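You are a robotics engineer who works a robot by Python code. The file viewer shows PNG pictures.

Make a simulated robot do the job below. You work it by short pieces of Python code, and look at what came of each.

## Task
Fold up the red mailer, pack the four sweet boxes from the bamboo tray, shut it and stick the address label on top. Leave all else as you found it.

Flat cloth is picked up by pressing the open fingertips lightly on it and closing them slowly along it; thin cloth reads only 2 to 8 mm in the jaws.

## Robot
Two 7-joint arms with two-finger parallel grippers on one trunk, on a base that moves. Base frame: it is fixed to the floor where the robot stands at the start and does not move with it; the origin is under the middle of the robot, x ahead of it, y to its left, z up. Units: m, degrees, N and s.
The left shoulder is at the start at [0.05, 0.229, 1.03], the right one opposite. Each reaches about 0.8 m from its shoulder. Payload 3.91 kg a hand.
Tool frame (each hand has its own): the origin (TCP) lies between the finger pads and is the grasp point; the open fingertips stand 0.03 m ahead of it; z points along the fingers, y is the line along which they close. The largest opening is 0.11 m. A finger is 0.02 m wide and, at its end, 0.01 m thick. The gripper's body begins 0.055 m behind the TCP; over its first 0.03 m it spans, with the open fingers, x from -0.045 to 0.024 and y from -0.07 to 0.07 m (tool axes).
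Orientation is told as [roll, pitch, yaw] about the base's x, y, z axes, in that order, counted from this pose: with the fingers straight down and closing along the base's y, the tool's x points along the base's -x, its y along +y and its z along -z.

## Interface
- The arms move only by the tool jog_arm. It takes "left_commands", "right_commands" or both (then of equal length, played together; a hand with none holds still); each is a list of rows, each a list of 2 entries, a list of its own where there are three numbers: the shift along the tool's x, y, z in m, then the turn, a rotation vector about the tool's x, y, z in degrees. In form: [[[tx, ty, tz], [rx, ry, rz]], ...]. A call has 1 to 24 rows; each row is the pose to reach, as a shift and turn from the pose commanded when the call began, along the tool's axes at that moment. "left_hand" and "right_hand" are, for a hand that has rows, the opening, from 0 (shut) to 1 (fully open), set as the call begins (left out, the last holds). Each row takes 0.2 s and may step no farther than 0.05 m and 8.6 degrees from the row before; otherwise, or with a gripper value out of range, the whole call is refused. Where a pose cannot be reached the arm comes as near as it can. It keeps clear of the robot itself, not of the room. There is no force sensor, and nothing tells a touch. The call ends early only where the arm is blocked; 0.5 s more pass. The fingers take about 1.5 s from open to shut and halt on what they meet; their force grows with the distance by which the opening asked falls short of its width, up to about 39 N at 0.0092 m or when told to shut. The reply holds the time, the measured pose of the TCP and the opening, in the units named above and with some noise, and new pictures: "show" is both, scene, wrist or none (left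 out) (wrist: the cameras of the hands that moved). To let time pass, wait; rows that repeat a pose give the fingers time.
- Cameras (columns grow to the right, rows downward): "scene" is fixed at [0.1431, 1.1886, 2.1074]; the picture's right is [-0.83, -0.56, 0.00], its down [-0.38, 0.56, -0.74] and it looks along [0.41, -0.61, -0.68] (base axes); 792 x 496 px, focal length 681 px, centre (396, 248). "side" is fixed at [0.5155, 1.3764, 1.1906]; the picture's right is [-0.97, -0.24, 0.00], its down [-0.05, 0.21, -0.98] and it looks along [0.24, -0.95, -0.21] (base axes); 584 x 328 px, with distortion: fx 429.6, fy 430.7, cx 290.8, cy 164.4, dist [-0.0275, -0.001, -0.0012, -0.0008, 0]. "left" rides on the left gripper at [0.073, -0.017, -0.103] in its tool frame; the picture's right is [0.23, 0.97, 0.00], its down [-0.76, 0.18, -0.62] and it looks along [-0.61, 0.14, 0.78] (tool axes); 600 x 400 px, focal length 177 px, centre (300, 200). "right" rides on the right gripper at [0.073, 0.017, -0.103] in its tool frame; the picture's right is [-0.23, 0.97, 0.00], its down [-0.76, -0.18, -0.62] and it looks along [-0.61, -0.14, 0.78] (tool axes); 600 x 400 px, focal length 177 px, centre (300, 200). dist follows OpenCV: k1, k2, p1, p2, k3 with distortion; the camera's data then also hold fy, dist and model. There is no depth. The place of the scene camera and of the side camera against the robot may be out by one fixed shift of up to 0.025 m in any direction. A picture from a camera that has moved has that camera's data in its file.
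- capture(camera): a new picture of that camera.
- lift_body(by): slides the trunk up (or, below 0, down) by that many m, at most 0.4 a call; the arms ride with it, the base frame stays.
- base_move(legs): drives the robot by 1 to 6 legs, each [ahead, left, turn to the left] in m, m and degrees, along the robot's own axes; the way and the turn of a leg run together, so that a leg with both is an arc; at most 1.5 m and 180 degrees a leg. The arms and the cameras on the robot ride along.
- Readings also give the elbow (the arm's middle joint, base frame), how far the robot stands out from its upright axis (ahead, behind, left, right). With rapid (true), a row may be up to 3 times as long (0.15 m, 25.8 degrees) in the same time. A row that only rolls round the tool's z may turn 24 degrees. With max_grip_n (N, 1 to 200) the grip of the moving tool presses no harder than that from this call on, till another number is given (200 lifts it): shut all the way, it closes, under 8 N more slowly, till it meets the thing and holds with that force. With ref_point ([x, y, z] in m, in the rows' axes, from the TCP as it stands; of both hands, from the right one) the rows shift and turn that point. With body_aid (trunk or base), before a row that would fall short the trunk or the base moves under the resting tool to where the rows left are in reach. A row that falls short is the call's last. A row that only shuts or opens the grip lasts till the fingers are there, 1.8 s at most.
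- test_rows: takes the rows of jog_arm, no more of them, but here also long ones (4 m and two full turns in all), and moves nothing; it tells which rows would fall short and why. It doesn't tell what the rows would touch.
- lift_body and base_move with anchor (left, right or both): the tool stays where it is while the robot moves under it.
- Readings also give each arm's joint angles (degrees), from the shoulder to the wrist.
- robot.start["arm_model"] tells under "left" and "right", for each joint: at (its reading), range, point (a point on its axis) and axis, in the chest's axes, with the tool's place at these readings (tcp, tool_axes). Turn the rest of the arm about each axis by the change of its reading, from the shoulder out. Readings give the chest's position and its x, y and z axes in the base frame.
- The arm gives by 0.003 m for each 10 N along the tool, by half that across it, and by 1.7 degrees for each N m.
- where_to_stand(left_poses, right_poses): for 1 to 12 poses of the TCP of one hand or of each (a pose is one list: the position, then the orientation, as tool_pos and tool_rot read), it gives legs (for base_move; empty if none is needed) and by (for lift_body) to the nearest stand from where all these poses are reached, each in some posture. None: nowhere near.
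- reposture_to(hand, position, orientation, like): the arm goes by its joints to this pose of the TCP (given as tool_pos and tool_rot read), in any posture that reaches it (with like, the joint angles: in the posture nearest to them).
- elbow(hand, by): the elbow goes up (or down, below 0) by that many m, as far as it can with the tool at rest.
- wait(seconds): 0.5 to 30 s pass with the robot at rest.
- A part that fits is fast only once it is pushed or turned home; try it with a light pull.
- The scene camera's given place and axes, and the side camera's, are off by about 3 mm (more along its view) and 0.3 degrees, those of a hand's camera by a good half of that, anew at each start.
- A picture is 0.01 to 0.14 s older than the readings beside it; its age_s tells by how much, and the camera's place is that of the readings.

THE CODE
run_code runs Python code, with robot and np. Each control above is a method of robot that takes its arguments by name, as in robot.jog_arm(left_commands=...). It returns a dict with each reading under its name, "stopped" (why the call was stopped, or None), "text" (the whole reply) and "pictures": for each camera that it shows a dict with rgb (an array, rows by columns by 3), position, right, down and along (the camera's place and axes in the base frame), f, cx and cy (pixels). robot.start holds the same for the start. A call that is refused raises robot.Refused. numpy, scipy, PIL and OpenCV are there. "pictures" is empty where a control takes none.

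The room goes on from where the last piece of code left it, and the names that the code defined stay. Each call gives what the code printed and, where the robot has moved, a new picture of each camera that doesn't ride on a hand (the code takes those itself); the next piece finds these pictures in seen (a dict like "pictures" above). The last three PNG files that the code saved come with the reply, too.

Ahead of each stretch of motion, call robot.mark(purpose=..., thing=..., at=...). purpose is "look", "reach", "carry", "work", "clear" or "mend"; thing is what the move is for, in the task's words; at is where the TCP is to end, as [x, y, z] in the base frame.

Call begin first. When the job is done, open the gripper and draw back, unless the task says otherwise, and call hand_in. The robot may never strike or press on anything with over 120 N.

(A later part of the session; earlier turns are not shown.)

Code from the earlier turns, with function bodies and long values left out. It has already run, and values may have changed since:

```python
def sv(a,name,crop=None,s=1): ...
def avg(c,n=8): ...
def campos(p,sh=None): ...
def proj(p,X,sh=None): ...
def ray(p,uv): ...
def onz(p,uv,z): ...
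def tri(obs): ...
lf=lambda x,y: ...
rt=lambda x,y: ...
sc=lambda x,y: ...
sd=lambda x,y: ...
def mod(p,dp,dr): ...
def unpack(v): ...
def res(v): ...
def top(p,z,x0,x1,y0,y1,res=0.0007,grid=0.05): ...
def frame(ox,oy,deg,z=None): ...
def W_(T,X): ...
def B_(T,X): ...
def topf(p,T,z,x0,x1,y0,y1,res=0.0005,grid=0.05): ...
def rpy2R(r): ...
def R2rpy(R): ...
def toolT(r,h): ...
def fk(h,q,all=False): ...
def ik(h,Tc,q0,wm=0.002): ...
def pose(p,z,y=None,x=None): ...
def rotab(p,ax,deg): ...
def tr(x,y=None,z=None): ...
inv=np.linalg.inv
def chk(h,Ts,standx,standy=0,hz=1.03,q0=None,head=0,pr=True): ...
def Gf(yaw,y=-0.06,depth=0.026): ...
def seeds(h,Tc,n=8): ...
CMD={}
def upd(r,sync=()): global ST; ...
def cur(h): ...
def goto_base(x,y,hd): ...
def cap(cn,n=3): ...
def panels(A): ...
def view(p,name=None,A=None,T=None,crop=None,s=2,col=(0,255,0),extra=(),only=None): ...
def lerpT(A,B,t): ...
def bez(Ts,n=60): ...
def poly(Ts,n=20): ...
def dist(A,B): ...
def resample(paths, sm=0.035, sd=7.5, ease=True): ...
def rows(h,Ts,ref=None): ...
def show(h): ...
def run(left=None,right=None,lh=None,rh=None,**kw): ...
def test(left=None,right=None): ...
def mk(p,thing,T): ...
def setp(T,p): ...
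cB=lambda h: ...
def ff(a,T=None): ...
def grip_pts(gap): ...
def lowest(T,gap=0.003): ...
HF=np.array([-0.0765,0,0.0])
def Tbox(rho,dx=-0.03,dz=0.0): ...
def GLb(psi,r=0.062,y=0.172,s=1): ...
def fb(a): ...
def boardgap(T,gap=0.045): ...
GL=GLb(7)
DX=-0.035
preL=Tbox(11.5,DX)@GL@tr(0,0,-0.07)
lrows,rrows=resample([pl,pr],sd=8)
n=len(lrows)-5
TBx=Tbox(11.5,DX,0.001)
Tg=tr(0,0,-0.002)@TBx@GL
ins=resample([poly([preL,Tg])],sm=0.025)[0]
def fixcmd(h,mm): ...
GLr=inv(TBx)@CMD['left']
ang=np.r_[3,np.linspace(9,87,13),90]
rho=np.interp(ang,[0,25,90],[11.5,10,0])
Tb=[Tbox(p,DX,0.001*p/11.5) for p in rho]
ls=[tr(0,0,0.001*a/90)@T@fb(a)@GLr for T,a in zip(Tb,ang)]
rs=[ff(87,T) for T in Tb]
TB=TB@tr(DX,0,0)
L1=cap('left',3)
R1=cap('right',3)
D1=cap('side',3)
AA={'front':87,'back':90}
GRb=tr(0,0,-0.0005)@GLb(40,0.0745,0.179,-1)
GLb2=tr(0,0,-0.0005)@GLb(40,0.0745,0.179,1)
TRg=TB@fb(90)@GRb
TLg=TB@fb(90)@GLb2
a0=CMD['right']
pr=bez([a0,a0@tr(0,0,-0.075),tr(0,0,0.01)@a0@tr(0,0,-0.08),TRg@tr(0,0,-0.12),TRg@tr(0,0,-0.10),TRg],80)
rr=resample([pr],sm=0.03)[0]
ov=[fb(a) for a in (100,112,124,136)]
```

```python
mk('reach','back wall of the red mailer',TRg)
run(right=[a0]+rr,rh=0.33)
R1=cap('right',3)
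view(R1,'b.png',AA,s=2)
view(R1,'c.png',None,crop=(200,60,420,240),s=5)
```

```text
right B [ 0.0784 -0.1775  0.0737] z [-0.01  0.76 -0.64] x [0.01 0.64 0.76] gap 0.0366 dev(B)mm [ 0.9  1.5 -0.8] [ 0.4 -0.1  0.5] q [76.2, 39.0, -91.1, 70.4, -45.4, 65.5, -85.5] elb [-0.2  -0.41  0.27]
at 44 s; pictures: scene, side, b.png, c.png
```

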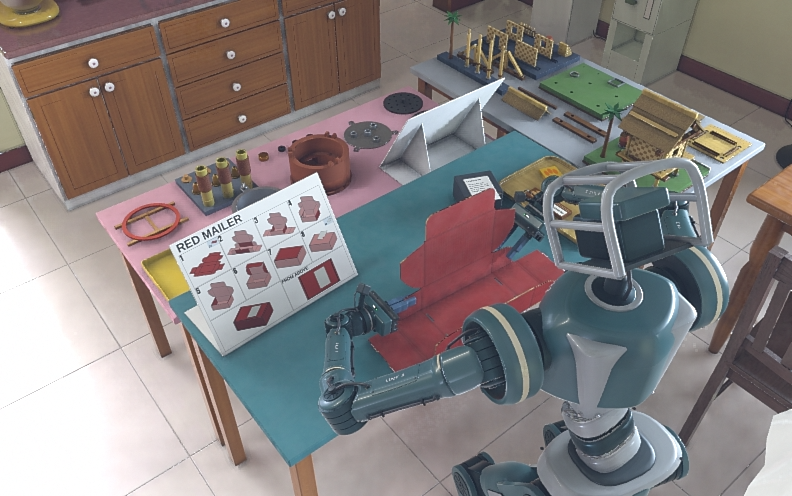

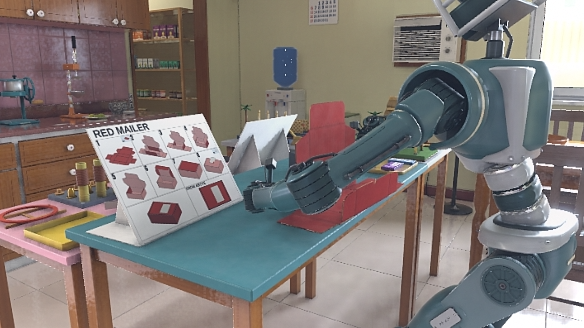

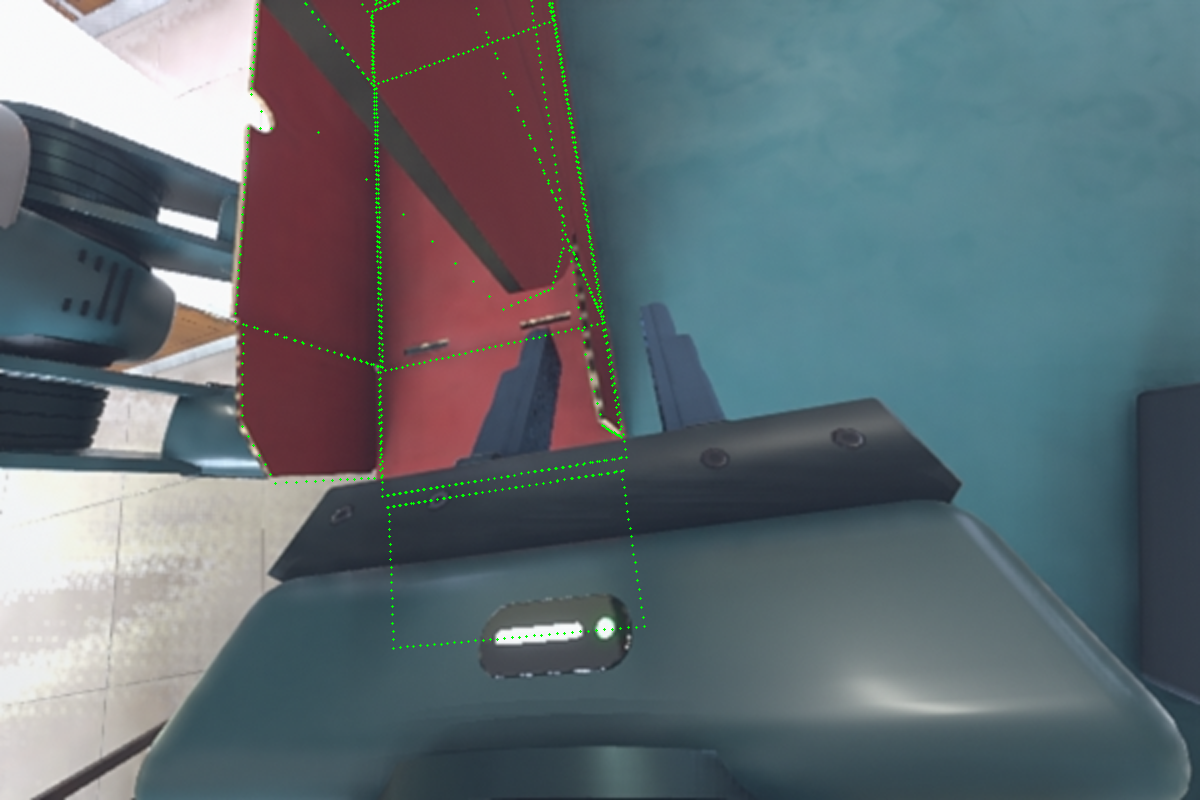

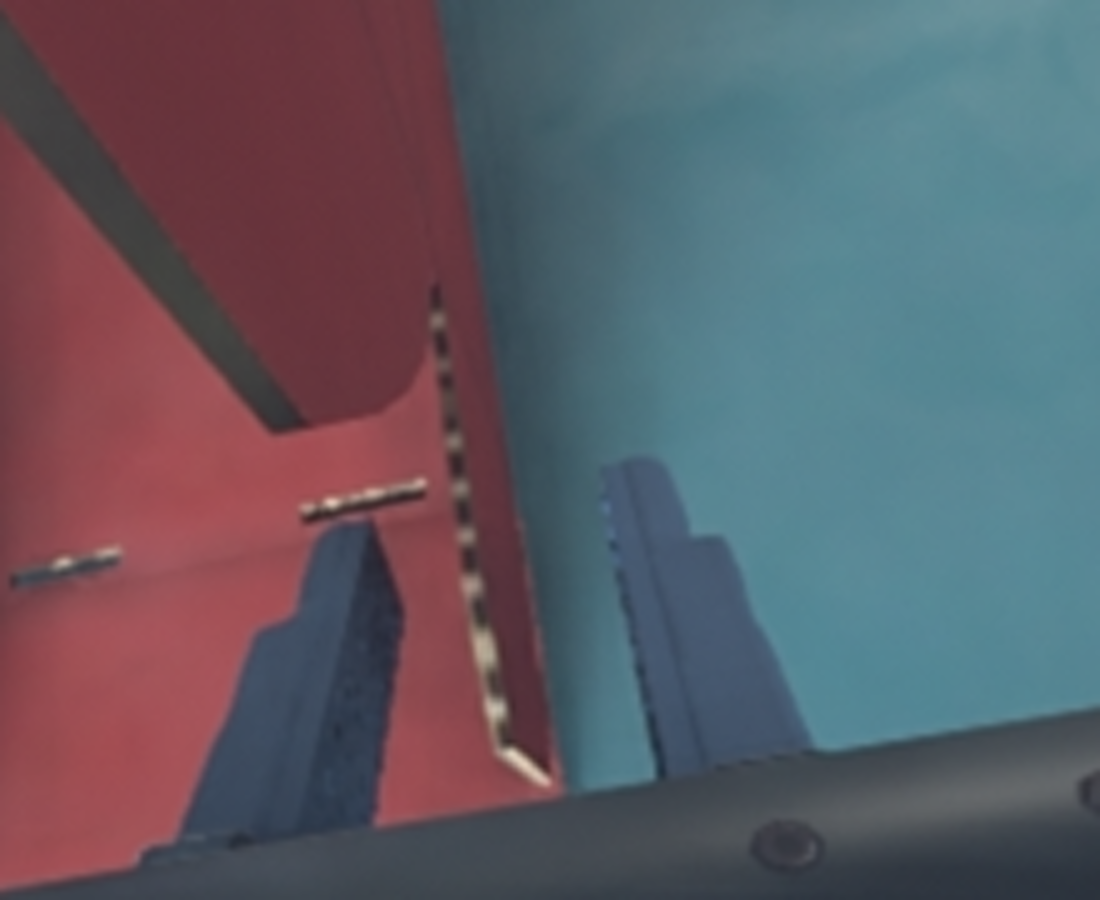

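```python
run(right=[CMD['right']],rh=0,max_grip_n=30)
TLg=tr(TB[:3,:3]@np.array([0,0.001,0]))@TLg
pl=resample([poly([CMD['left'],TLg])],sm=0.02,sd=7)[0]
mk('reach','back wall of the red mailer',TLg)
run(left=[CMD['left']]+pl,lh=0.18)
run(left=[CMD['left']],lh=0,max_grip_n=30)
L1=cap('left',3); view(L1,'a.png',AA,s=2)
D1=cap('side',3); view(D1,'c.png',AA,crop=(220,90,420,250),s=6)
```

```text
right B [ 0.078  -0.1784  0.0743] z [-0.    0.77 -0.64] x [0.   0.64 0.77] gap 0.0019 dev(B)mm [ 0.5  0.6 -0.2] [0.2 0.3 0.2] q [76.0, 39.3, -90.9, 70.8, -45.3, 65.3, -85.8] elb [-0.2  -0.41  0.27]
left B [0.0791 0.1778 0.0742] z [ 0.   -0.77 -0.64] x [ 0.   -0.64  0.77] gap 0.0203 dev(B)mm [ 1.6 -2.2 -0.3] [ 0.3  0.3 -0.1] q [54.3, 65.7, -68.1, 98.6, -59.7, 52.6, -67.4] elb [-0.15  0.51  0.25]
left B [0.0789 0.1778 0.0747] z [ 0.   -0.77 -0.64] x [ 0.   -0.64  0.77] gap 0.0022 dev(B)mm [ 1.4 -2.2  0.2] [ 0.1  0.3 -0. ] q [54.4, 65.7, -68.1, 98.6, -59.8, 52.7, -67.3] elb [-0.15  0.5   0.25]
at 49 s; pictures: scene, side, a.png, c.png
```

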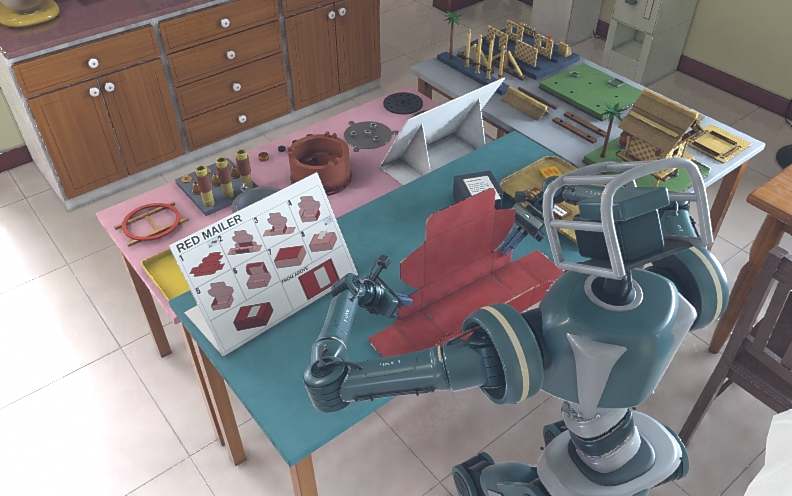

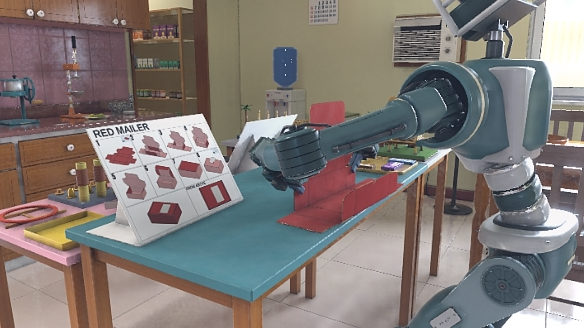

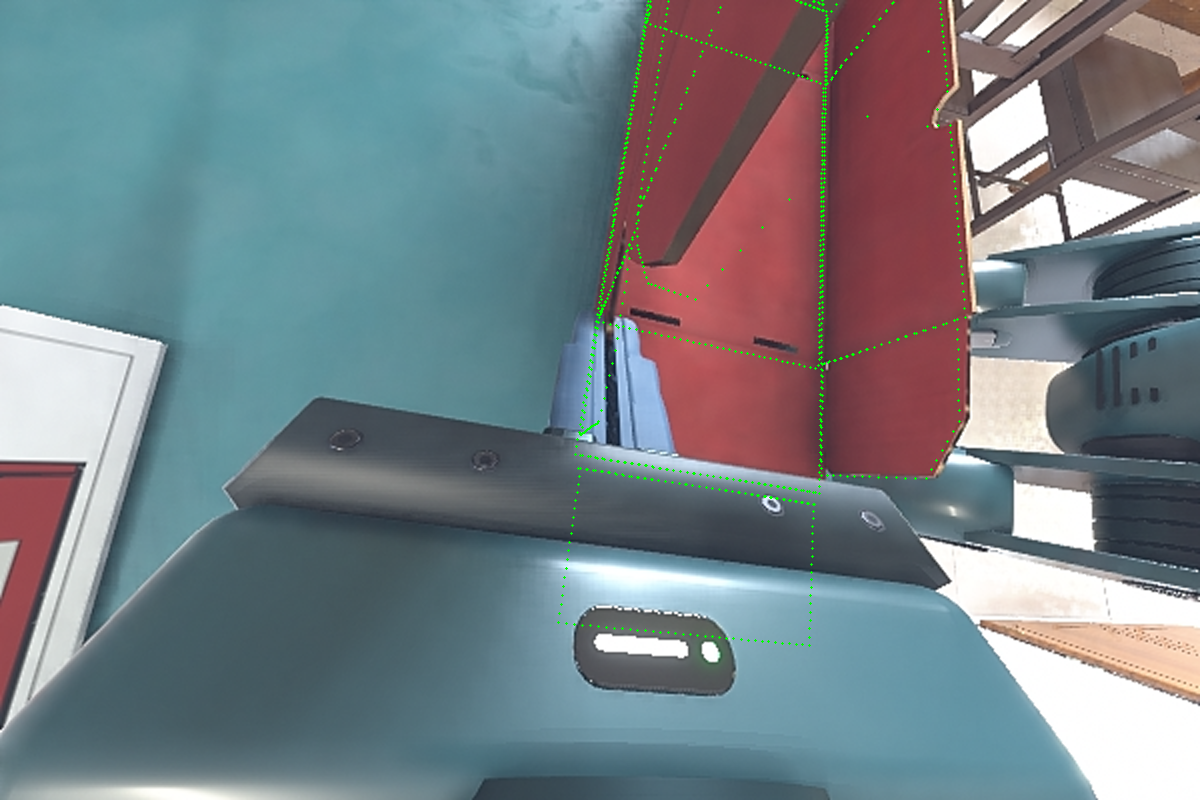

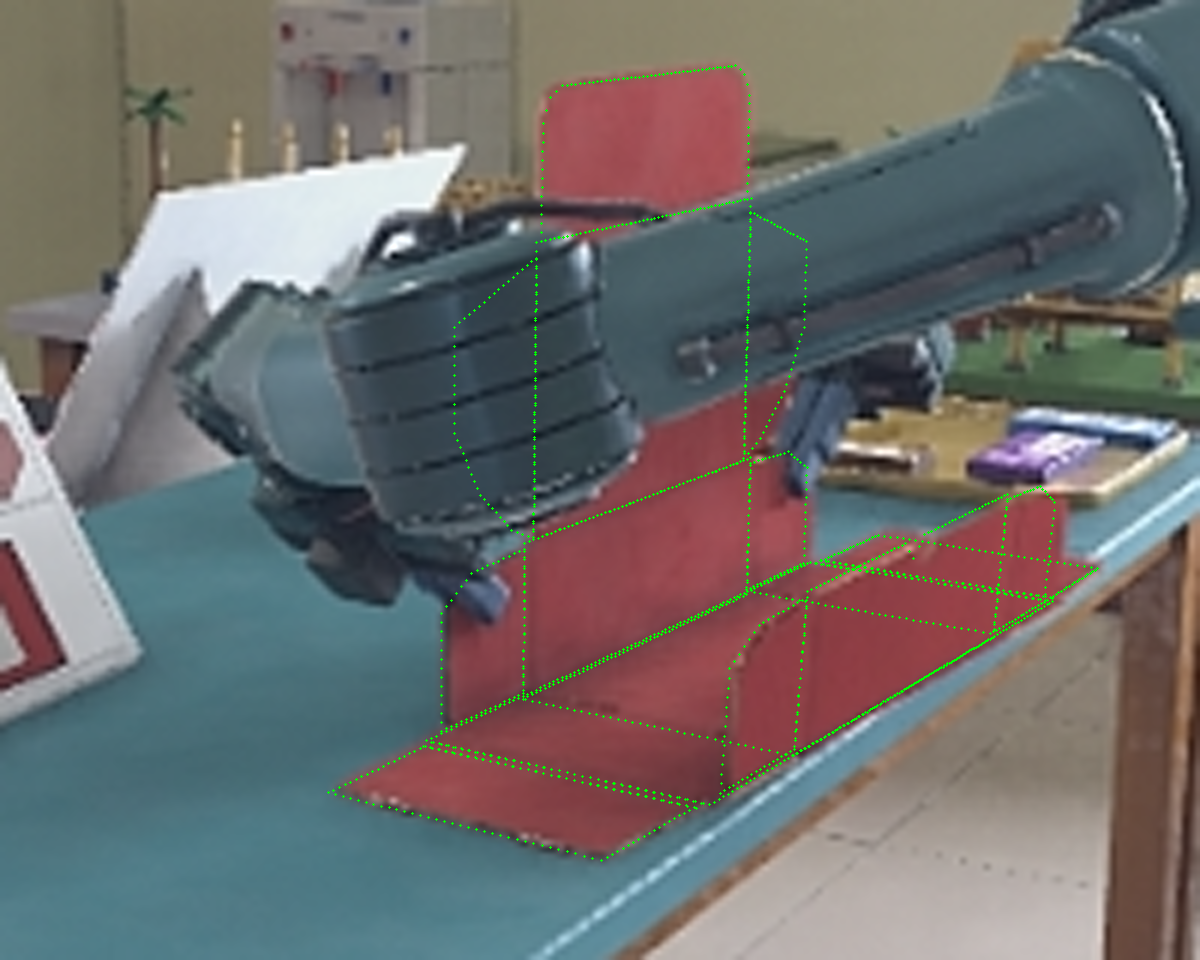

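```python
GLb2=inv(fb(90))@inv(TB)@CMD['left']; GRb=inv(fb(90))@inv(TB)@CMD['right']
def both(angs): return dict(left=[tr(0,0,0.001*(a-90)/47)@TB@fb(a)@GLb2 for a in angs],right=[tr(0,0,0.001*(a-90)/47)@TB@fb(a)@GRb for a in angs])
mk('work','back wall of the red mailer',TB@fb(88)@GRb)
run(**both([93,100,107,114,121,128,134,137]))
D1=cap('side',2); view(D1,'a.png',{'front':87,'back':137},crop=(220,90,420,250),s=6)
L1=cap('left',2); view(L1,'b.png',{'front':87,'back':137},s=2)
run(**both([134,127,119,111,103,96,90,88]))
AA={'front':86,'back':88}
D1=cap('side',2); view(D1,'c.png',AA,crop=(220,90,420,250),s=6)
```

```text
left B [0.0244 0.1765 0.0513] z [ 0.47 -0.77 -0.44] x [-0.56 -0.64  0.52] gap 0.0022 dev(B)mm [ 1.3 -3.5 -1.3] [-0.   0.2  0.2] q [25.7, 77.8, -61.7, 122.3, -109.5, 3.6, -65.6] elb [-0.23  0.55  0.26]
right B [ 0.0242 -0.1777  0.0518] z [ 0.47  0.76 -0.44] x [-0.55  0.65  0.52] gap 0.0024 dev(B)mm [ 1.1  1.3 -0.8] [-0.1 -0.3  0.3] q [53.3, 58.9, -79.0, 102.1, -51.0, 24.7, -125.2] elb [-0.31 -0.47  0.23]
left B [0.0816 0.1784 0.0748] z [-0.03 -0.77 -0.64] x [ 0.03 -0.64  0.77] gap 0.0019 dev(B)mm [ 1.5 -1.6  0.5] [-0.4  0.1 -0. ] q [49.9, 63.5, -62.2, 96.3, -61.5, 56.7, -66.1] elb [-0.16  0.5   0.24]
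right B [ 0.0799 -0.1769  0.0738] z [-0.02  0.77 -0.64] x [0.03 0.64 0.77] gap 0.0019 dev(B)mm [-0.2  2.1 -0.5] [0.  0.5 0.4] q [75.0, 37.5, -89.9, 67.6, -45.5, 67.8, -85.3] elb [-0.19 -0.4   0.27]
at 53 s; pictures: scene, side, a.png, b.png, c.png
```

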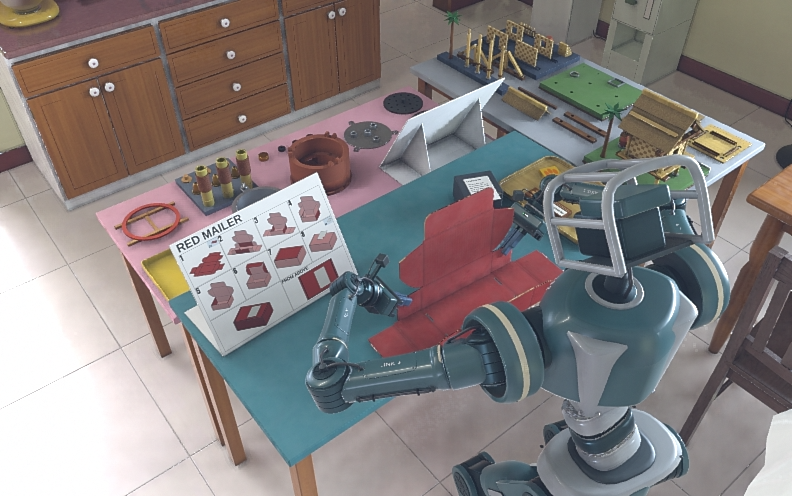

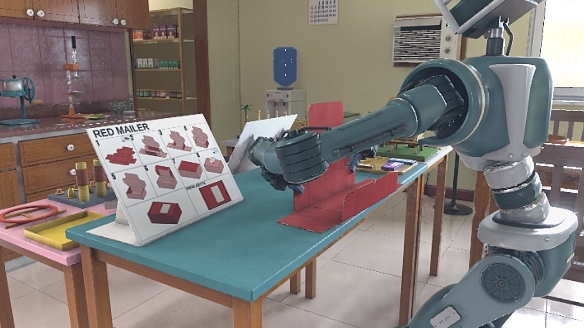

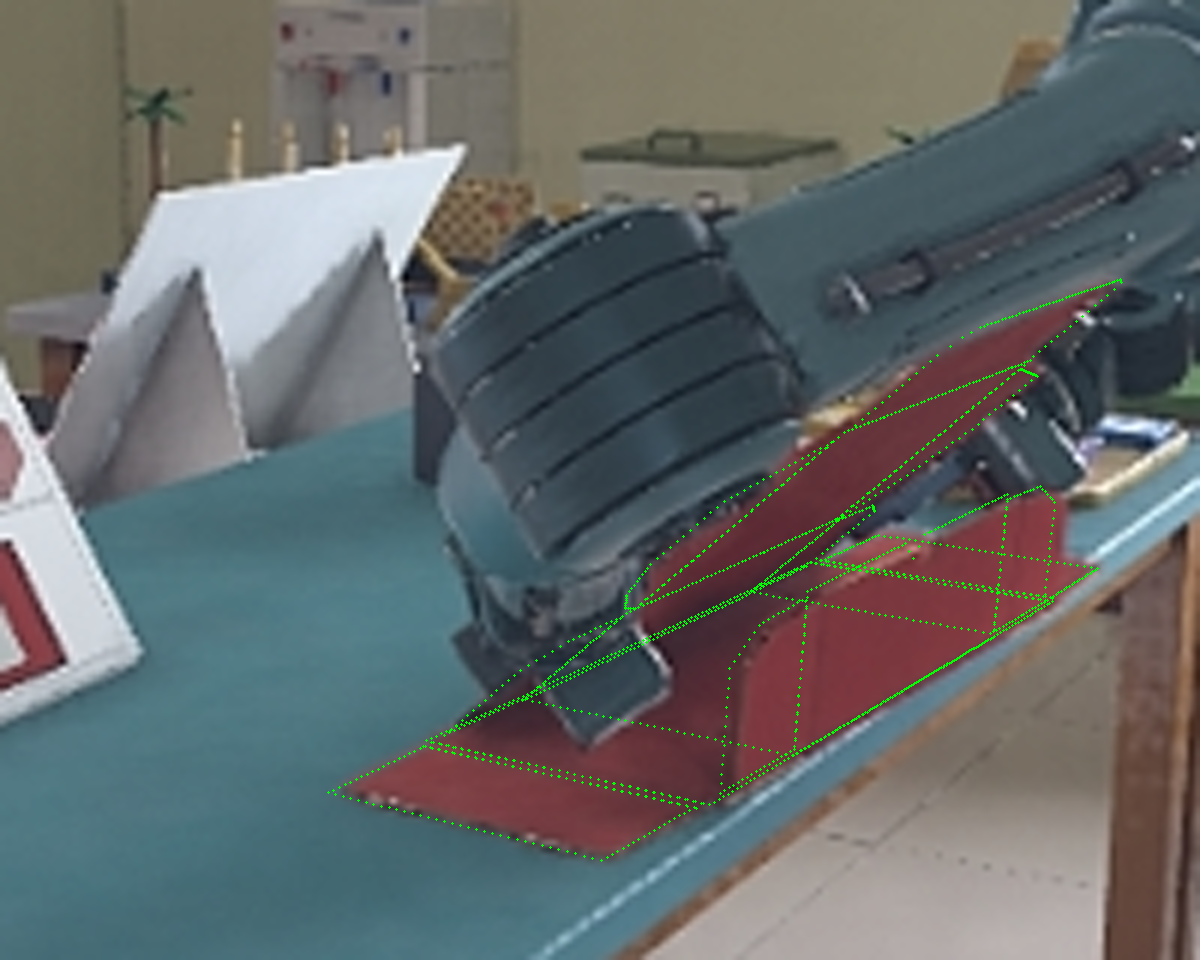

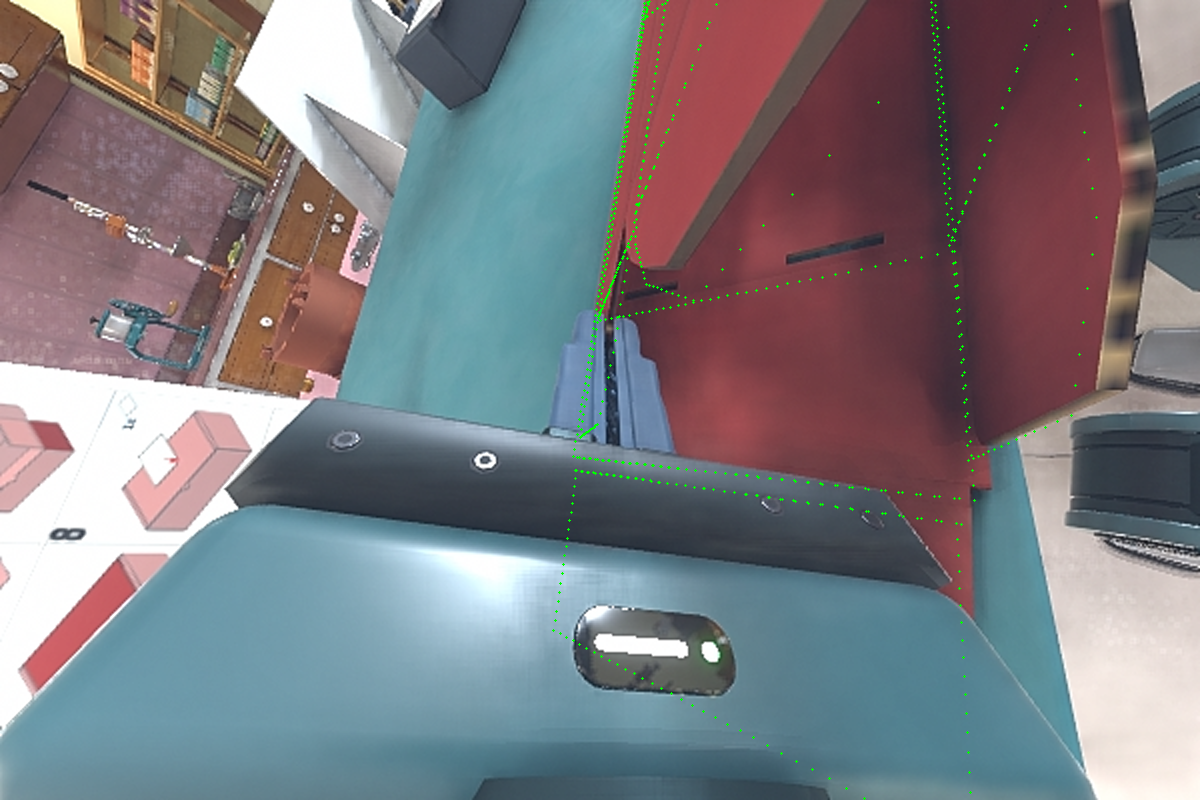

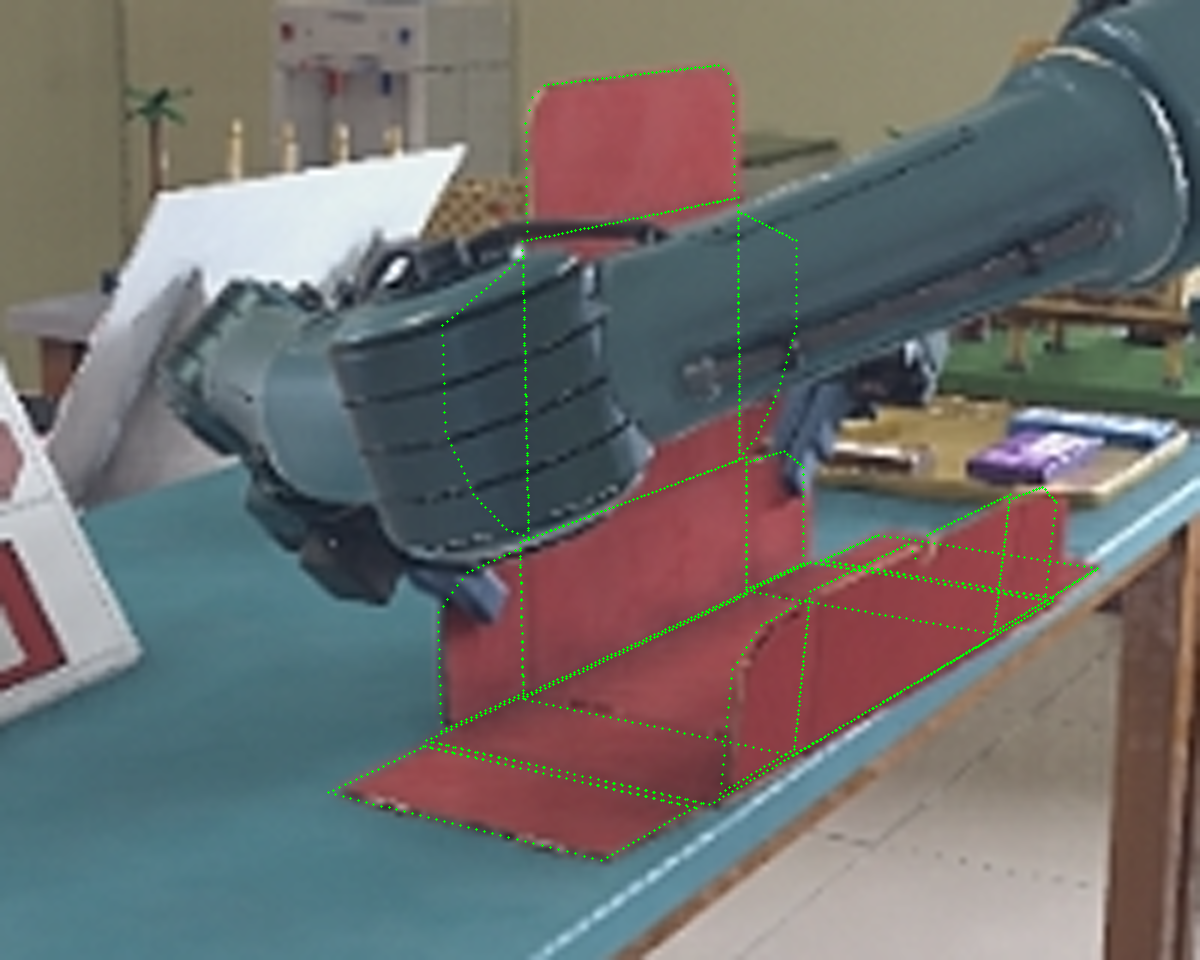

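```python
def eb(s,e,a=88): return fb(a)@rotab([0,s*0.118,0],[s,0,0],e)
def ef(s,e,a=85): return rotab([-0.0765,0,0.0005],[0,1,0],a)@rotab([0,s*0.118,0],[s,0,0],e)
def Gef(s,tilt=12,r=0.072,y=0.166):
    t=np.radians(tilt)
    return pose([-0.076-r,s*y,-0.0005],[np.cos(t),s*np.sin(t),0],x=[0,-s,0])
sw=[4]+list(np.linspace(11.5,126,15))+[130]
p1=[TB@eb(-1,e)@GRb for e in sw]
TfR=TB@ef(-1,0)@Gef(-1)
print(np.round(inv(TB)@TfR,3))
def leave(s,Gb,Tf):
    c=[TB@eb(s,130)@Gb,TB@eb(s,100)@Gb@tr(0,0,-0.01),tr(0,0,0.07)@TB@eb(s,75)@Gb,tr(0,0,0.085)@lerpT(TB@eb(s,50)@Gb,Tf,0.7),Tf@tr(0,0,-0.09),Tf]
    return resample([bez(c,80)],sm=0.03,sd=8)[0]
p2=leave(-1,GRb,TfR)
for T in p2: print(np.round(B_(TB,W_(T,[0,0,.03])),3),np.round(B_(TB,W_(T,[0,0,-.19])),3))
r=test(right=p1[::2]+p2[::2]+[TfR]+[TB@ef(-1,e)@Gef(-1) for e in(45,90,130)])
TfL=TB@ef(1,0)@Gef(1)
r=test(left=[TB@eb(1,e)@GLb2 for e in sw[::2]]+leave(1,GLb2,TfL)[::2]+[TfL]+[TB@ef(1,e)@Gef(1) for e in(45,90,130)])
```

```text
[[ 0.018  0.996  0.085 -0.084]
 [ 0.978  0.    -0.208 -0.166]
 [-0.207  0.087 -0.974  0.072]
 [ 0.     0.     0.     1.   ]]
[ 0.048 -0.096  0.057] [-0.083  0.003  0.204]
[ 0.045 -0.101  0.062] [-0.098 -0.021  0.209]
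[ 0.043 -0.105  0.068] [-0.108 -0.045  0.216]
[ 0.039 -0.11   0.075] [-0.116 -0.068  0.225]
[ 0.035 -0.114  0.082] [-0.12  -0.09   0.236]
[ 0.03  -0.118  0.089] [-0.122 -0.11   0.247]
[ 0.024 -0.121  0.095] [-0.122 -0.127  0.259]
[ 0.017 -0.125  0.1  ] [-0.12  -0.141  0.271]
[ 0.01  -0.128  0.104] [-0.117 -0.152  0.282]
[ 0.002 -0.132  0.108] [-0.113 -0.16   0.293]
[-0.007 -0.135  0.111] [-0.109 -0.165  0.303]
[-0.016 -0.139  0.113] [-0.105 -0.167  0.312]
[-0.026 -0.143  0.114] [-0.101 -0.167  0.319]
[-0.036 -0.146  0.114] [-0.098 -0.163  0.324]
[-0.046 -0.15   0.113] [-0.096 -0.157  0.327]
[-0.057 -0.154  0.109] [-0.096 -0.149  0.326]
[-0.067 -0.158  0.102] [-0.097 -0.138  0.319]
[-0.078 -0.163  0.085] [-0.1   -0.127  0.301]
[-0.082 -0.169  0.057] [-0.101 -0.124  0.271]
[-0.081 -0.172  0.042] [-0.1   -0.126  0.257]
every row is in reach
left hand would fall short: row 6, 7 (row 6: joint 5 at its end (1 is at the shoulder); short by 0.02 m and 17.0 degrees; another posture of the arm reaches the last pose; with body_aid the robot looks for a place from which the rows are in reach)
at 53 s; pictures: scene, side
```

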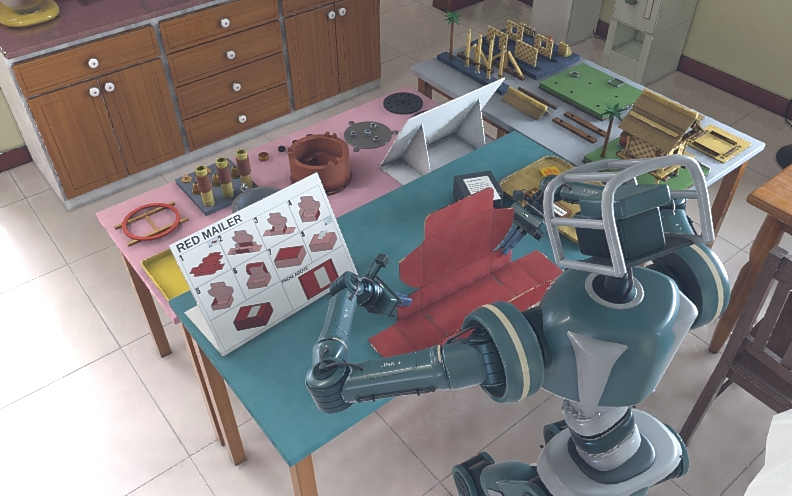

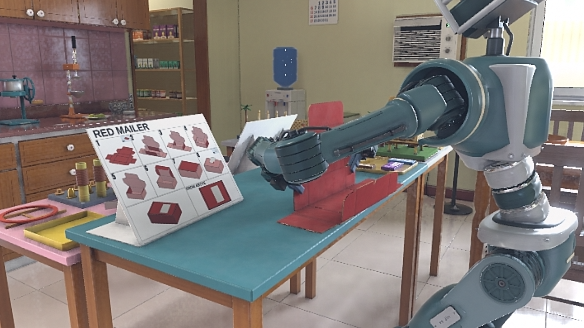

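```python
def boxpts(lo,hi,d=0.006):
    ax=[np.linspace(l,h,max(2,int(np.ceil((h-l)/d))+1)) for l,h in zip(lo,hi)]
    Pn=np.stack(np.meshgrid(*ax,indexing='ij'),-1).reshape(-1,3)
    m=np.zeros(len(Pn),bool)
    for i in range(3): m|=np.isclose(Pn[:,i],lo[i])|np.isclose(Pn[:,i],hi[i])
    return Pn[m]
_body=np.vstack([boxpts([-.045,-.059,-.085],[.024,.059,-.055],.008),boxpts([-.03,-.057,-.112],[.026,.057,-.085],.008),
   np.array([[r*np.cos(a),r*np.sin(a),z] for z,r in((-.12,.04),(-.135,.04),(-.15,.042),(-.17,.05),(-.19,.052),(-.21,.05)) for a in np.arange(0,6.28,.2)])])
def gparts(h,gap):
    g=gap/2; s=1 if h=='right' else -1
    f=np.vstack([boxpts([-.0125,g,.006],[.0125,g+.0095,.03],.004),boxpts([-.0125,g,-.055],[.0125,g+.0145,.006],.004)])
    return {'f+':f,'f-':f*[1,-1,1],'body':np.vstack([_body,boxpts([-.03,g,-.075],[.015,g+.016,-.055]),boxpts([-.03,-g-.016,-.075],[.015,-g,-.055])]),'cam':boxpts([.058,s*.02-.019,-.135],[.102,s*.02+.019,-.094],.008)}
def pdist(Q,Tp,pl):
    q=B_(Tp,Q); a=pl[:,:2]; b=np.roll(a,-1,0); d=b-a
    t=np.clip(((q[:,None,:2]-a)*d).sum(-1)/(d*d).sum(-1),0,1)
    e=np.linalg.norm(q[:,None,:2]-a-t[...,None]*d,axis=-1).min(1)
    y=q[:,None,1]; cr=((a[:,1]>y)!=(b[:,1]>y))&(q[:,None,0]<a[:,0]+(y-a[:,1])*d[:,0]/np.where(d[:,1]==0,1e-9,d[:,1]))
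    e[cr.sum(1)%2==1]=0
    return np.sqrt(e**2+q[:,2]**2).min()-0.0015
def clear(h,T,gap,A,skip=(),Tb=None,thr=0.012):
    Tb=TB if Tb is None else Tb; out=[]
    for n,Pn in gparts(h,gap).items():
        Q=W_(inv(Tb)@T,Pn)
        for k,(Tp,pl) in panels(A).items():
            if (n[0]=='f' and k in skip): continue
            if np.linalg.norm(W_(Tp,pl.mean(0))-Q.mean(0))>0.28: continue
            d=pdist(Q,Tp,pl)
            if d<thr: out.append('%s-%s %.0f'%(n,k,d*1000))
        z=W_(T,Pn)[:,2].min()-0.7805
        if z<thr: out.append('%s-table %.0f'%(n,z*1000))
    return out
def Gef(s,tilt=10,r=0.072,y=0.163,camtip=True):
    t=np.radians(tilt)
    return pose([-0.076-r,s*y,-0.0005],[np.cos(t),s*np.sin(t),0],x=[0,s if camtip else -s,0])
AA={'front':85,'back':88}
for e,T in zip(sw,p1): print(int(e),clear('right',T,0.003,{**AA,'ebr':e},skip=('ebr',)),end=' ')
TfR=TB@ef(-1,0)@Gef(-1)
a0=p1[-1]
c=[a0,tr(0,0,0.02)@TB@eb(-1,112)@GRb@tr(0,0,-0.03),tr(0,0,0.09)@setp(lerpT(a0,TfR,0.35),W_(TB,[-0.03,-0.13,0.06])),TfR@tr(0,0,-0.1),TfR]
p2=resample([bez(c,80)],sm=0.025,sd=8)[0]
print()
for T in p2: print(np.round(B_(TB,W_(T,[0,0,.03])),3),clear('right',T,0.04,{**AA,'ebr':84}))
p3=[TB@ef(-1,e)@Gef(-1) for e in (10,30,50,70,90,110,126,130)]
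for e,T in zip((10,30,50,70,90,110,126,130),p3): print(int(e),clear('right',T,0.003,{**AA,'ebr':84,'efr':e},skip=('efr',)),end=' ')
r=test(right=p1[::3]+[a0]+p2[::2]+[TfR]+p3[1::2])
```

```text
4 [] 11 [] 19 [] 27 [] 36 [] 44 [] 52 [] 60 [] 68 [] 76 [] 85 [] 93 [] 101 [] 109 [] 117 [] 126 [] 130 [] 
[ 0.043 -0.095  0.066] ['f+-ebr -1', 'f--back 9', 'f--lid 10']
[ 0.028 -0.103  0.082] ['f+-ebr 10']
[ 0.01  -0.113  0.096] []
[-0.006 -0.123  0.105] []
[-0.02  -0.131  0.11 ] []
[-0.033 -0.138  0.113] []
[-0.046 -0.144  0.113] []
[-0.059 -0.149  0.109] []
[-0.07  -0.155  0.099] []
[-0.08  -0.161  0.078] []
[-0.082 -0.166  0.054] []
[-0.081 -0.168  0.042] []
10 [] 30 [] 50 [] 70 [] 90 [] 110 [] 126 [] 130 ['f--front 10'] every row is in reach
at 53 s; pictures: scene, side
```

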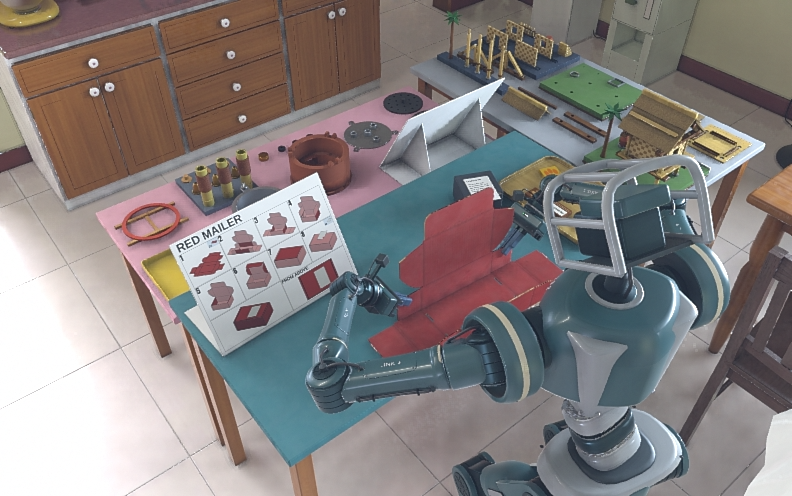

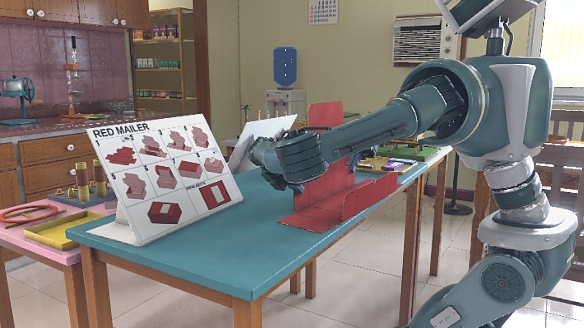

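```python
mk('work','back right ear of the red mailer',p1[-1])
run(right=p1,max_grip_n=16)
R1=cap('right',2); view(R1,'a.png',{**AA,'ebr':130},s=2)
mk('reach','front right ear of the red mailer',TfR)
run(right=[a0]+p2,rh=0.33)
R1=cap('right',3); view(R1,'b.png',{**AA,'ebr':84},s=2)
L1=cap('left',3); view(L1,'c.png',{**AA,'ebr':84},s=2)
```

```text
right B [ 0.0327 -0.0794  0.0768] z [ 0.56 -0.49 -0.67] x [ 0.52 -0.42  0.75] gap 0.0025 dev(B)mm [ 0.2 -0.2  0.8] [-0.2 -0.3  0.2] q [79.0, 9.2, -102.3, 102.7, -142.9, 108.1, 122.6] elb [-0.12 -0.28  0.26]
right B [-0.0839 -0.1625  0.0719] z [ 0.08 -0.17 -0.98] x [-0.01 -0.99  0.17] gap 0.0368 dev(B)mm [-0.2  0.5  0.3] [-0.4 -0.1 -0.1] q [82.7, 38.6, -97.1, 123.7, -108.2, 92.1, 166.1] elb [-0.19 -0.41  0.3 ]
at 60 s; pictures: scene, side, a.png, b.png, c.png
```

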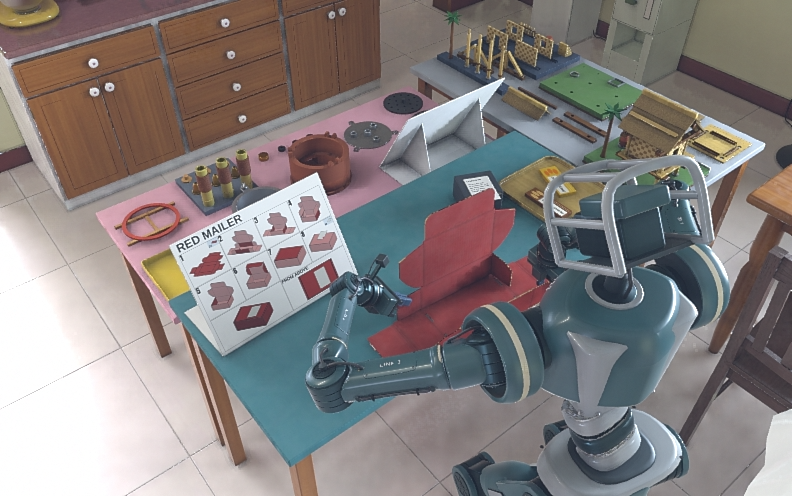

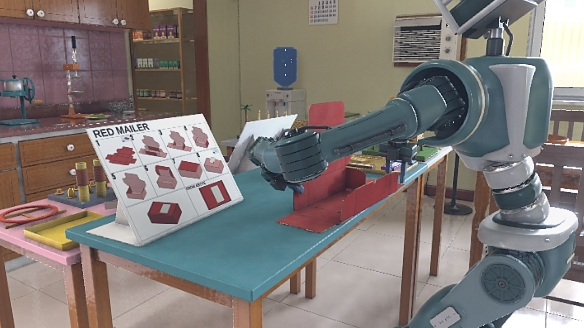

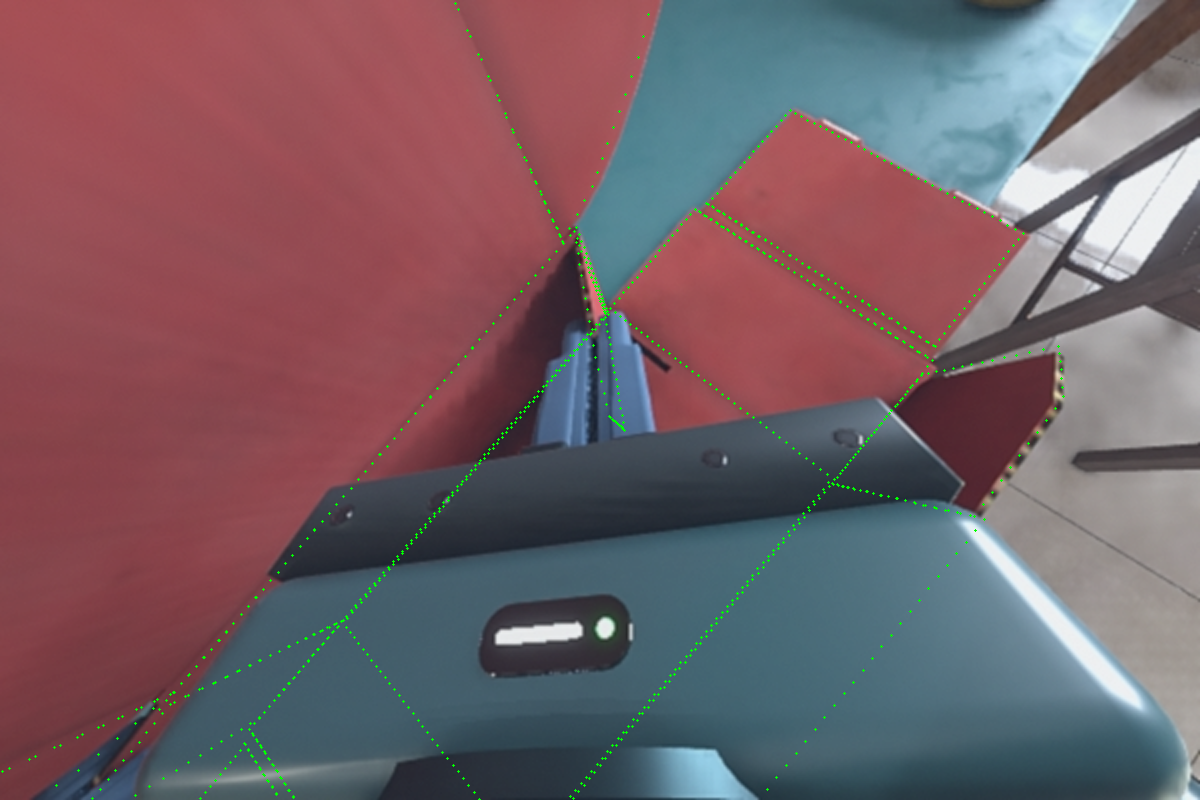

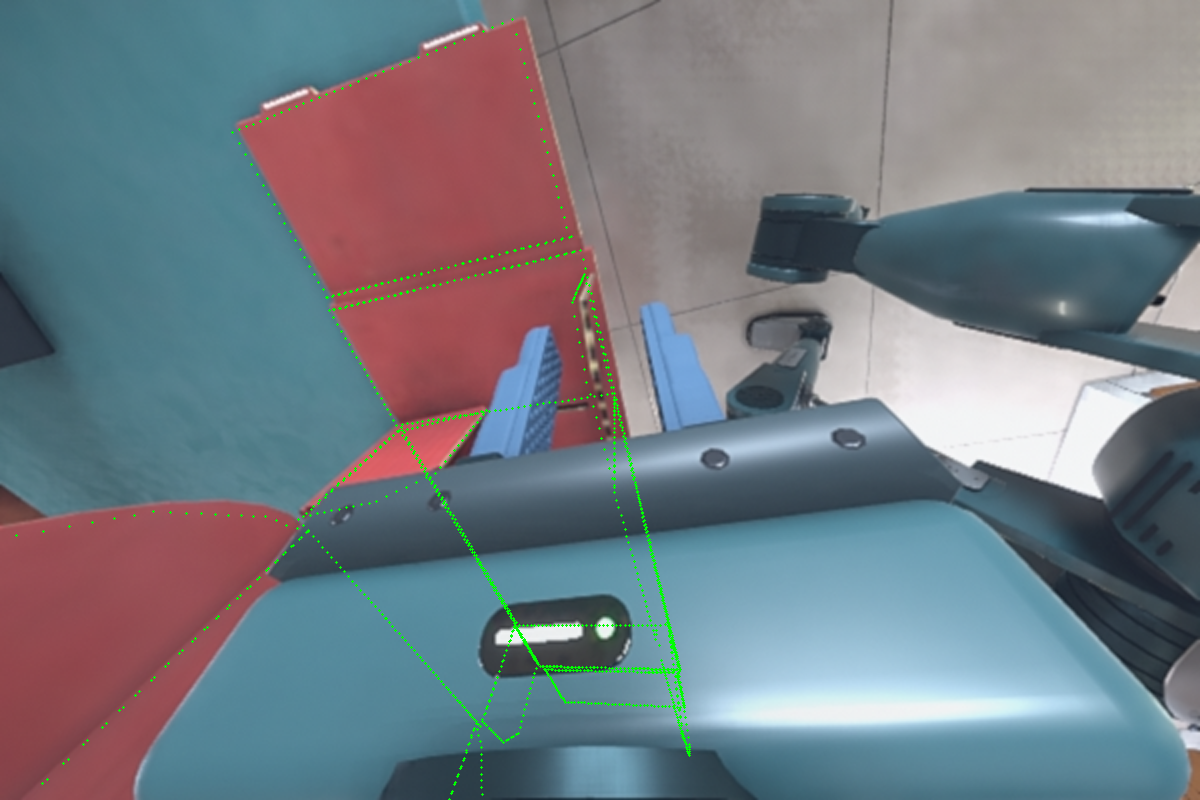

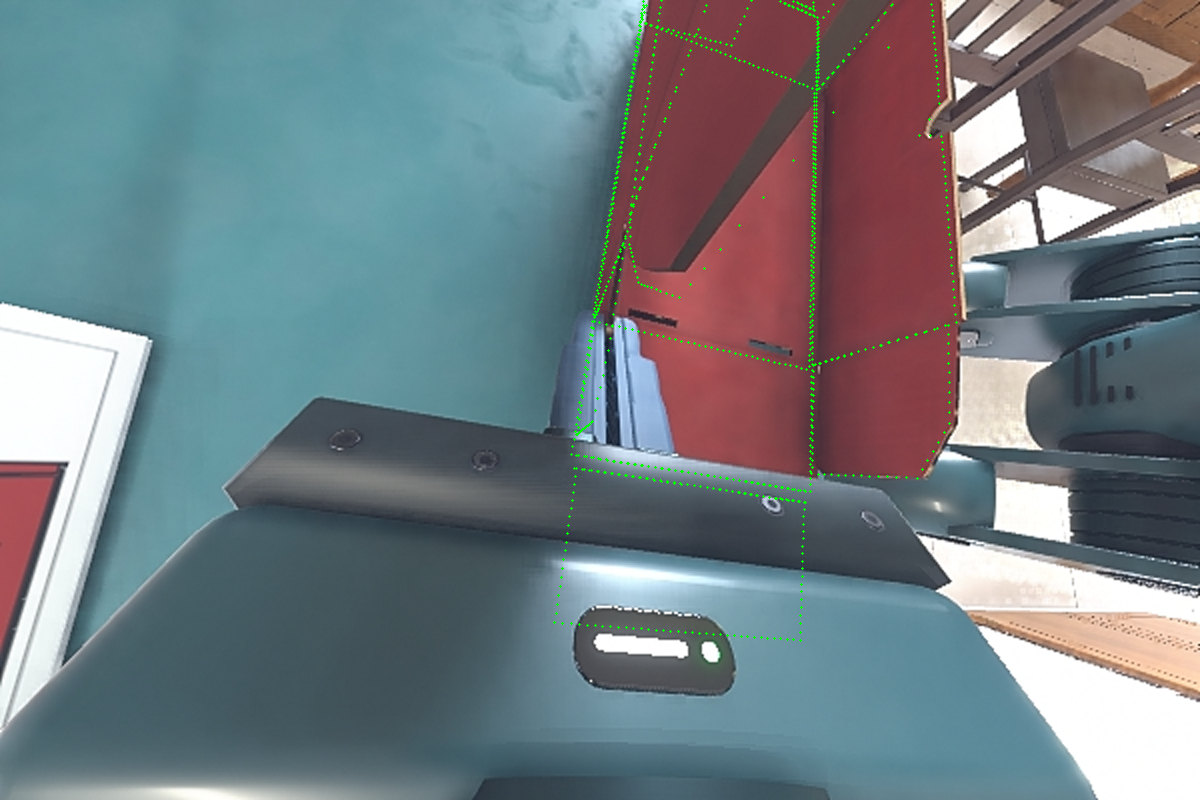

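```python
TB=TB@tr(-0.001,0,0)
GfR=inv(ef(-1,0))@inv(TB)@CMD['right']
p3=[TB@ef(-1,e)@GfR for e in sw]
AA={'front':85,'back':88,'ebr':84,'efr':84}
G=tr(0,0,0)@Gf(38,-0.035,0.036)
HF=np.array([-0.0765,0,0.0005])
Th=ff(85.5); print(np.round(inv(TB)@Th,3),clear('right',Th,0.035,AA,skip=('front',)))
a0=p3[-1]
c=[a0,tr(0,0,0.045)@TB@ef(-1,105)@GfR,tr(0,0,0.08)@lerpT(a0,Th,0.4),Th@tr(0,0,-0.10),Th]
p4=resample([bez(c,80)],sm=0.02,sd=8)[0]
for T in p4: print(np.round(B_(TB,W_(T,[0,0,.03])),3),clear('right',T,0.036,AA))
r=test(right=p3[::2]+p4)
```

```text
[[-0.048  0.997  0.062 -0.083]
 [ 0.788  0.     0.616 -0.053]
 [ 0.614  0.078 -0.786  0.067]
 [ 0.     0.     0.     1.   ]] ['body-front 5', 'body-efr 7']
[-0.041 -0.088  0.054] ['f+-efr -1', 'f--front 3']
[-0.04  -0.09   0.072] ['f+-efr -1', 'f--front 12']
[-0.044 -0.088  0.089] ['f+-efr 8', 'f--front 12']
[-0.049 -0.085  0.098] []
[-0.054 -0.083  0.103] []
[-0.059 -0.081  0.106] []
[-0.064 -0.078  0.106] []
[-0.07  -0.075  0.103] []
[-0.075 -0.07   0.096] []
[-0.08  -0.062  0.082] []
[-0.082 -0.052  0.066] []
[-0.082 -0.041  0.051] []
[-0.081 -0.035  0.044] ['body-front 5', 'body-efr 7']
every row is in reach
at 60 s; pictures: scene, side
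```

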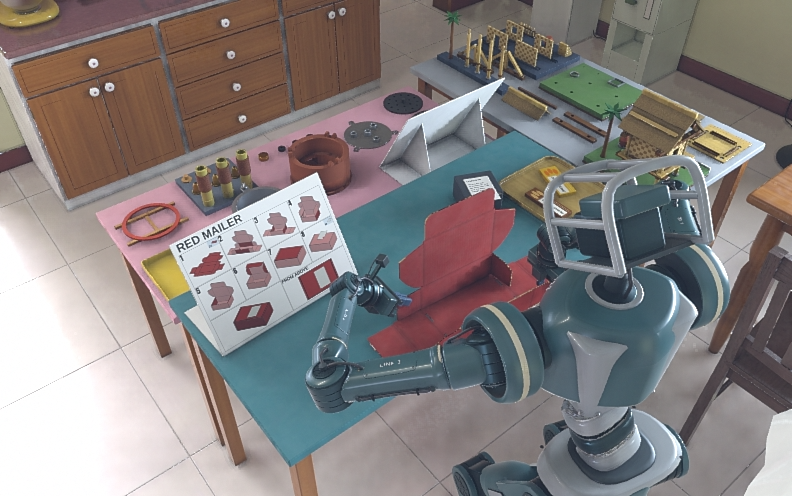

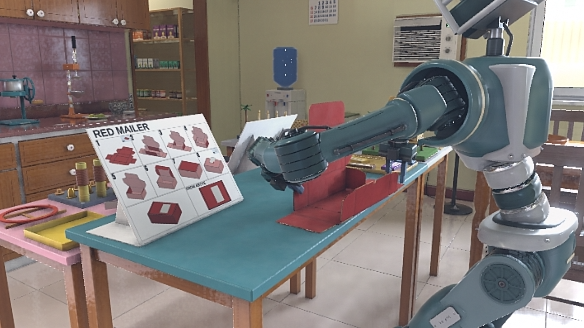

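```python
G=Gf(38,-0.035,0.033); Th=ff(85.5)
c=[a0,tr(0,0,0.045)@TB@ef(-1,105)@GfR,tr(0,0,0.08)@lerpT(a0,Th,0.4),Th@tr(0,0,-0.10),Th]
p4=resample([bez(c,80)],sm=0.025,sd=8)[0]
mk('work','front right ear of the red mailer',p3[-1])
run(right=[CMD['right']],rh=0,max_grip_n=16)
run(right=p3)
mk('reach','front wall of the red mailer',Th)
run(right=[a0]+p4,rh=0.27)
R1=cap('right',3); view(R1,'b.png',AA,s=2)
L1=cap('left',3); view(L1,'c.png',AA,s=2)
```

```text
right B [-0.0827 -0.1622  0.0723] z [ 0.08 -0.17 -0.98] x [-0.02 -0.99  0.17] gap 0.0024 dev(B)mm [-0.   0.8  0.7] [-0.1 -0.2  0.1] q [82.7, 38.6, -97.0, 123.8, -108.4, 92.2, 166.3] elb [-0.19 -0.41  0.3 ]
right B [-0.0482 -0.0873  0.0742] z [ 0.22  0.12 -0.97] x [0.74 0.63 0.24] gap 0.0024 dev(B)mm [ 1.   1.4 -0.3] [ 0.1  0.2 -0. ] q [91.2, 32.8, -105.4, 121.1, -108.8, 68.2, 41.6] elb [-0.17 -0.39  0.33]
right B [-0.0835 -0.0514  0.0713] z [ 0.06  0.61 -0.79] x [-0.05  0.79  0.61] gap 0.0292 dev(B)mm [0.  2.1 1. ] [ 0.2 -0.2  0.1] q [81.5, 44.7, -101.7, 122.1, -90.5, 42.3, -30.0] elb [-0.22 -0.43  0.29]
at 70 s; pictures: scene, side, b.png, c.png
```

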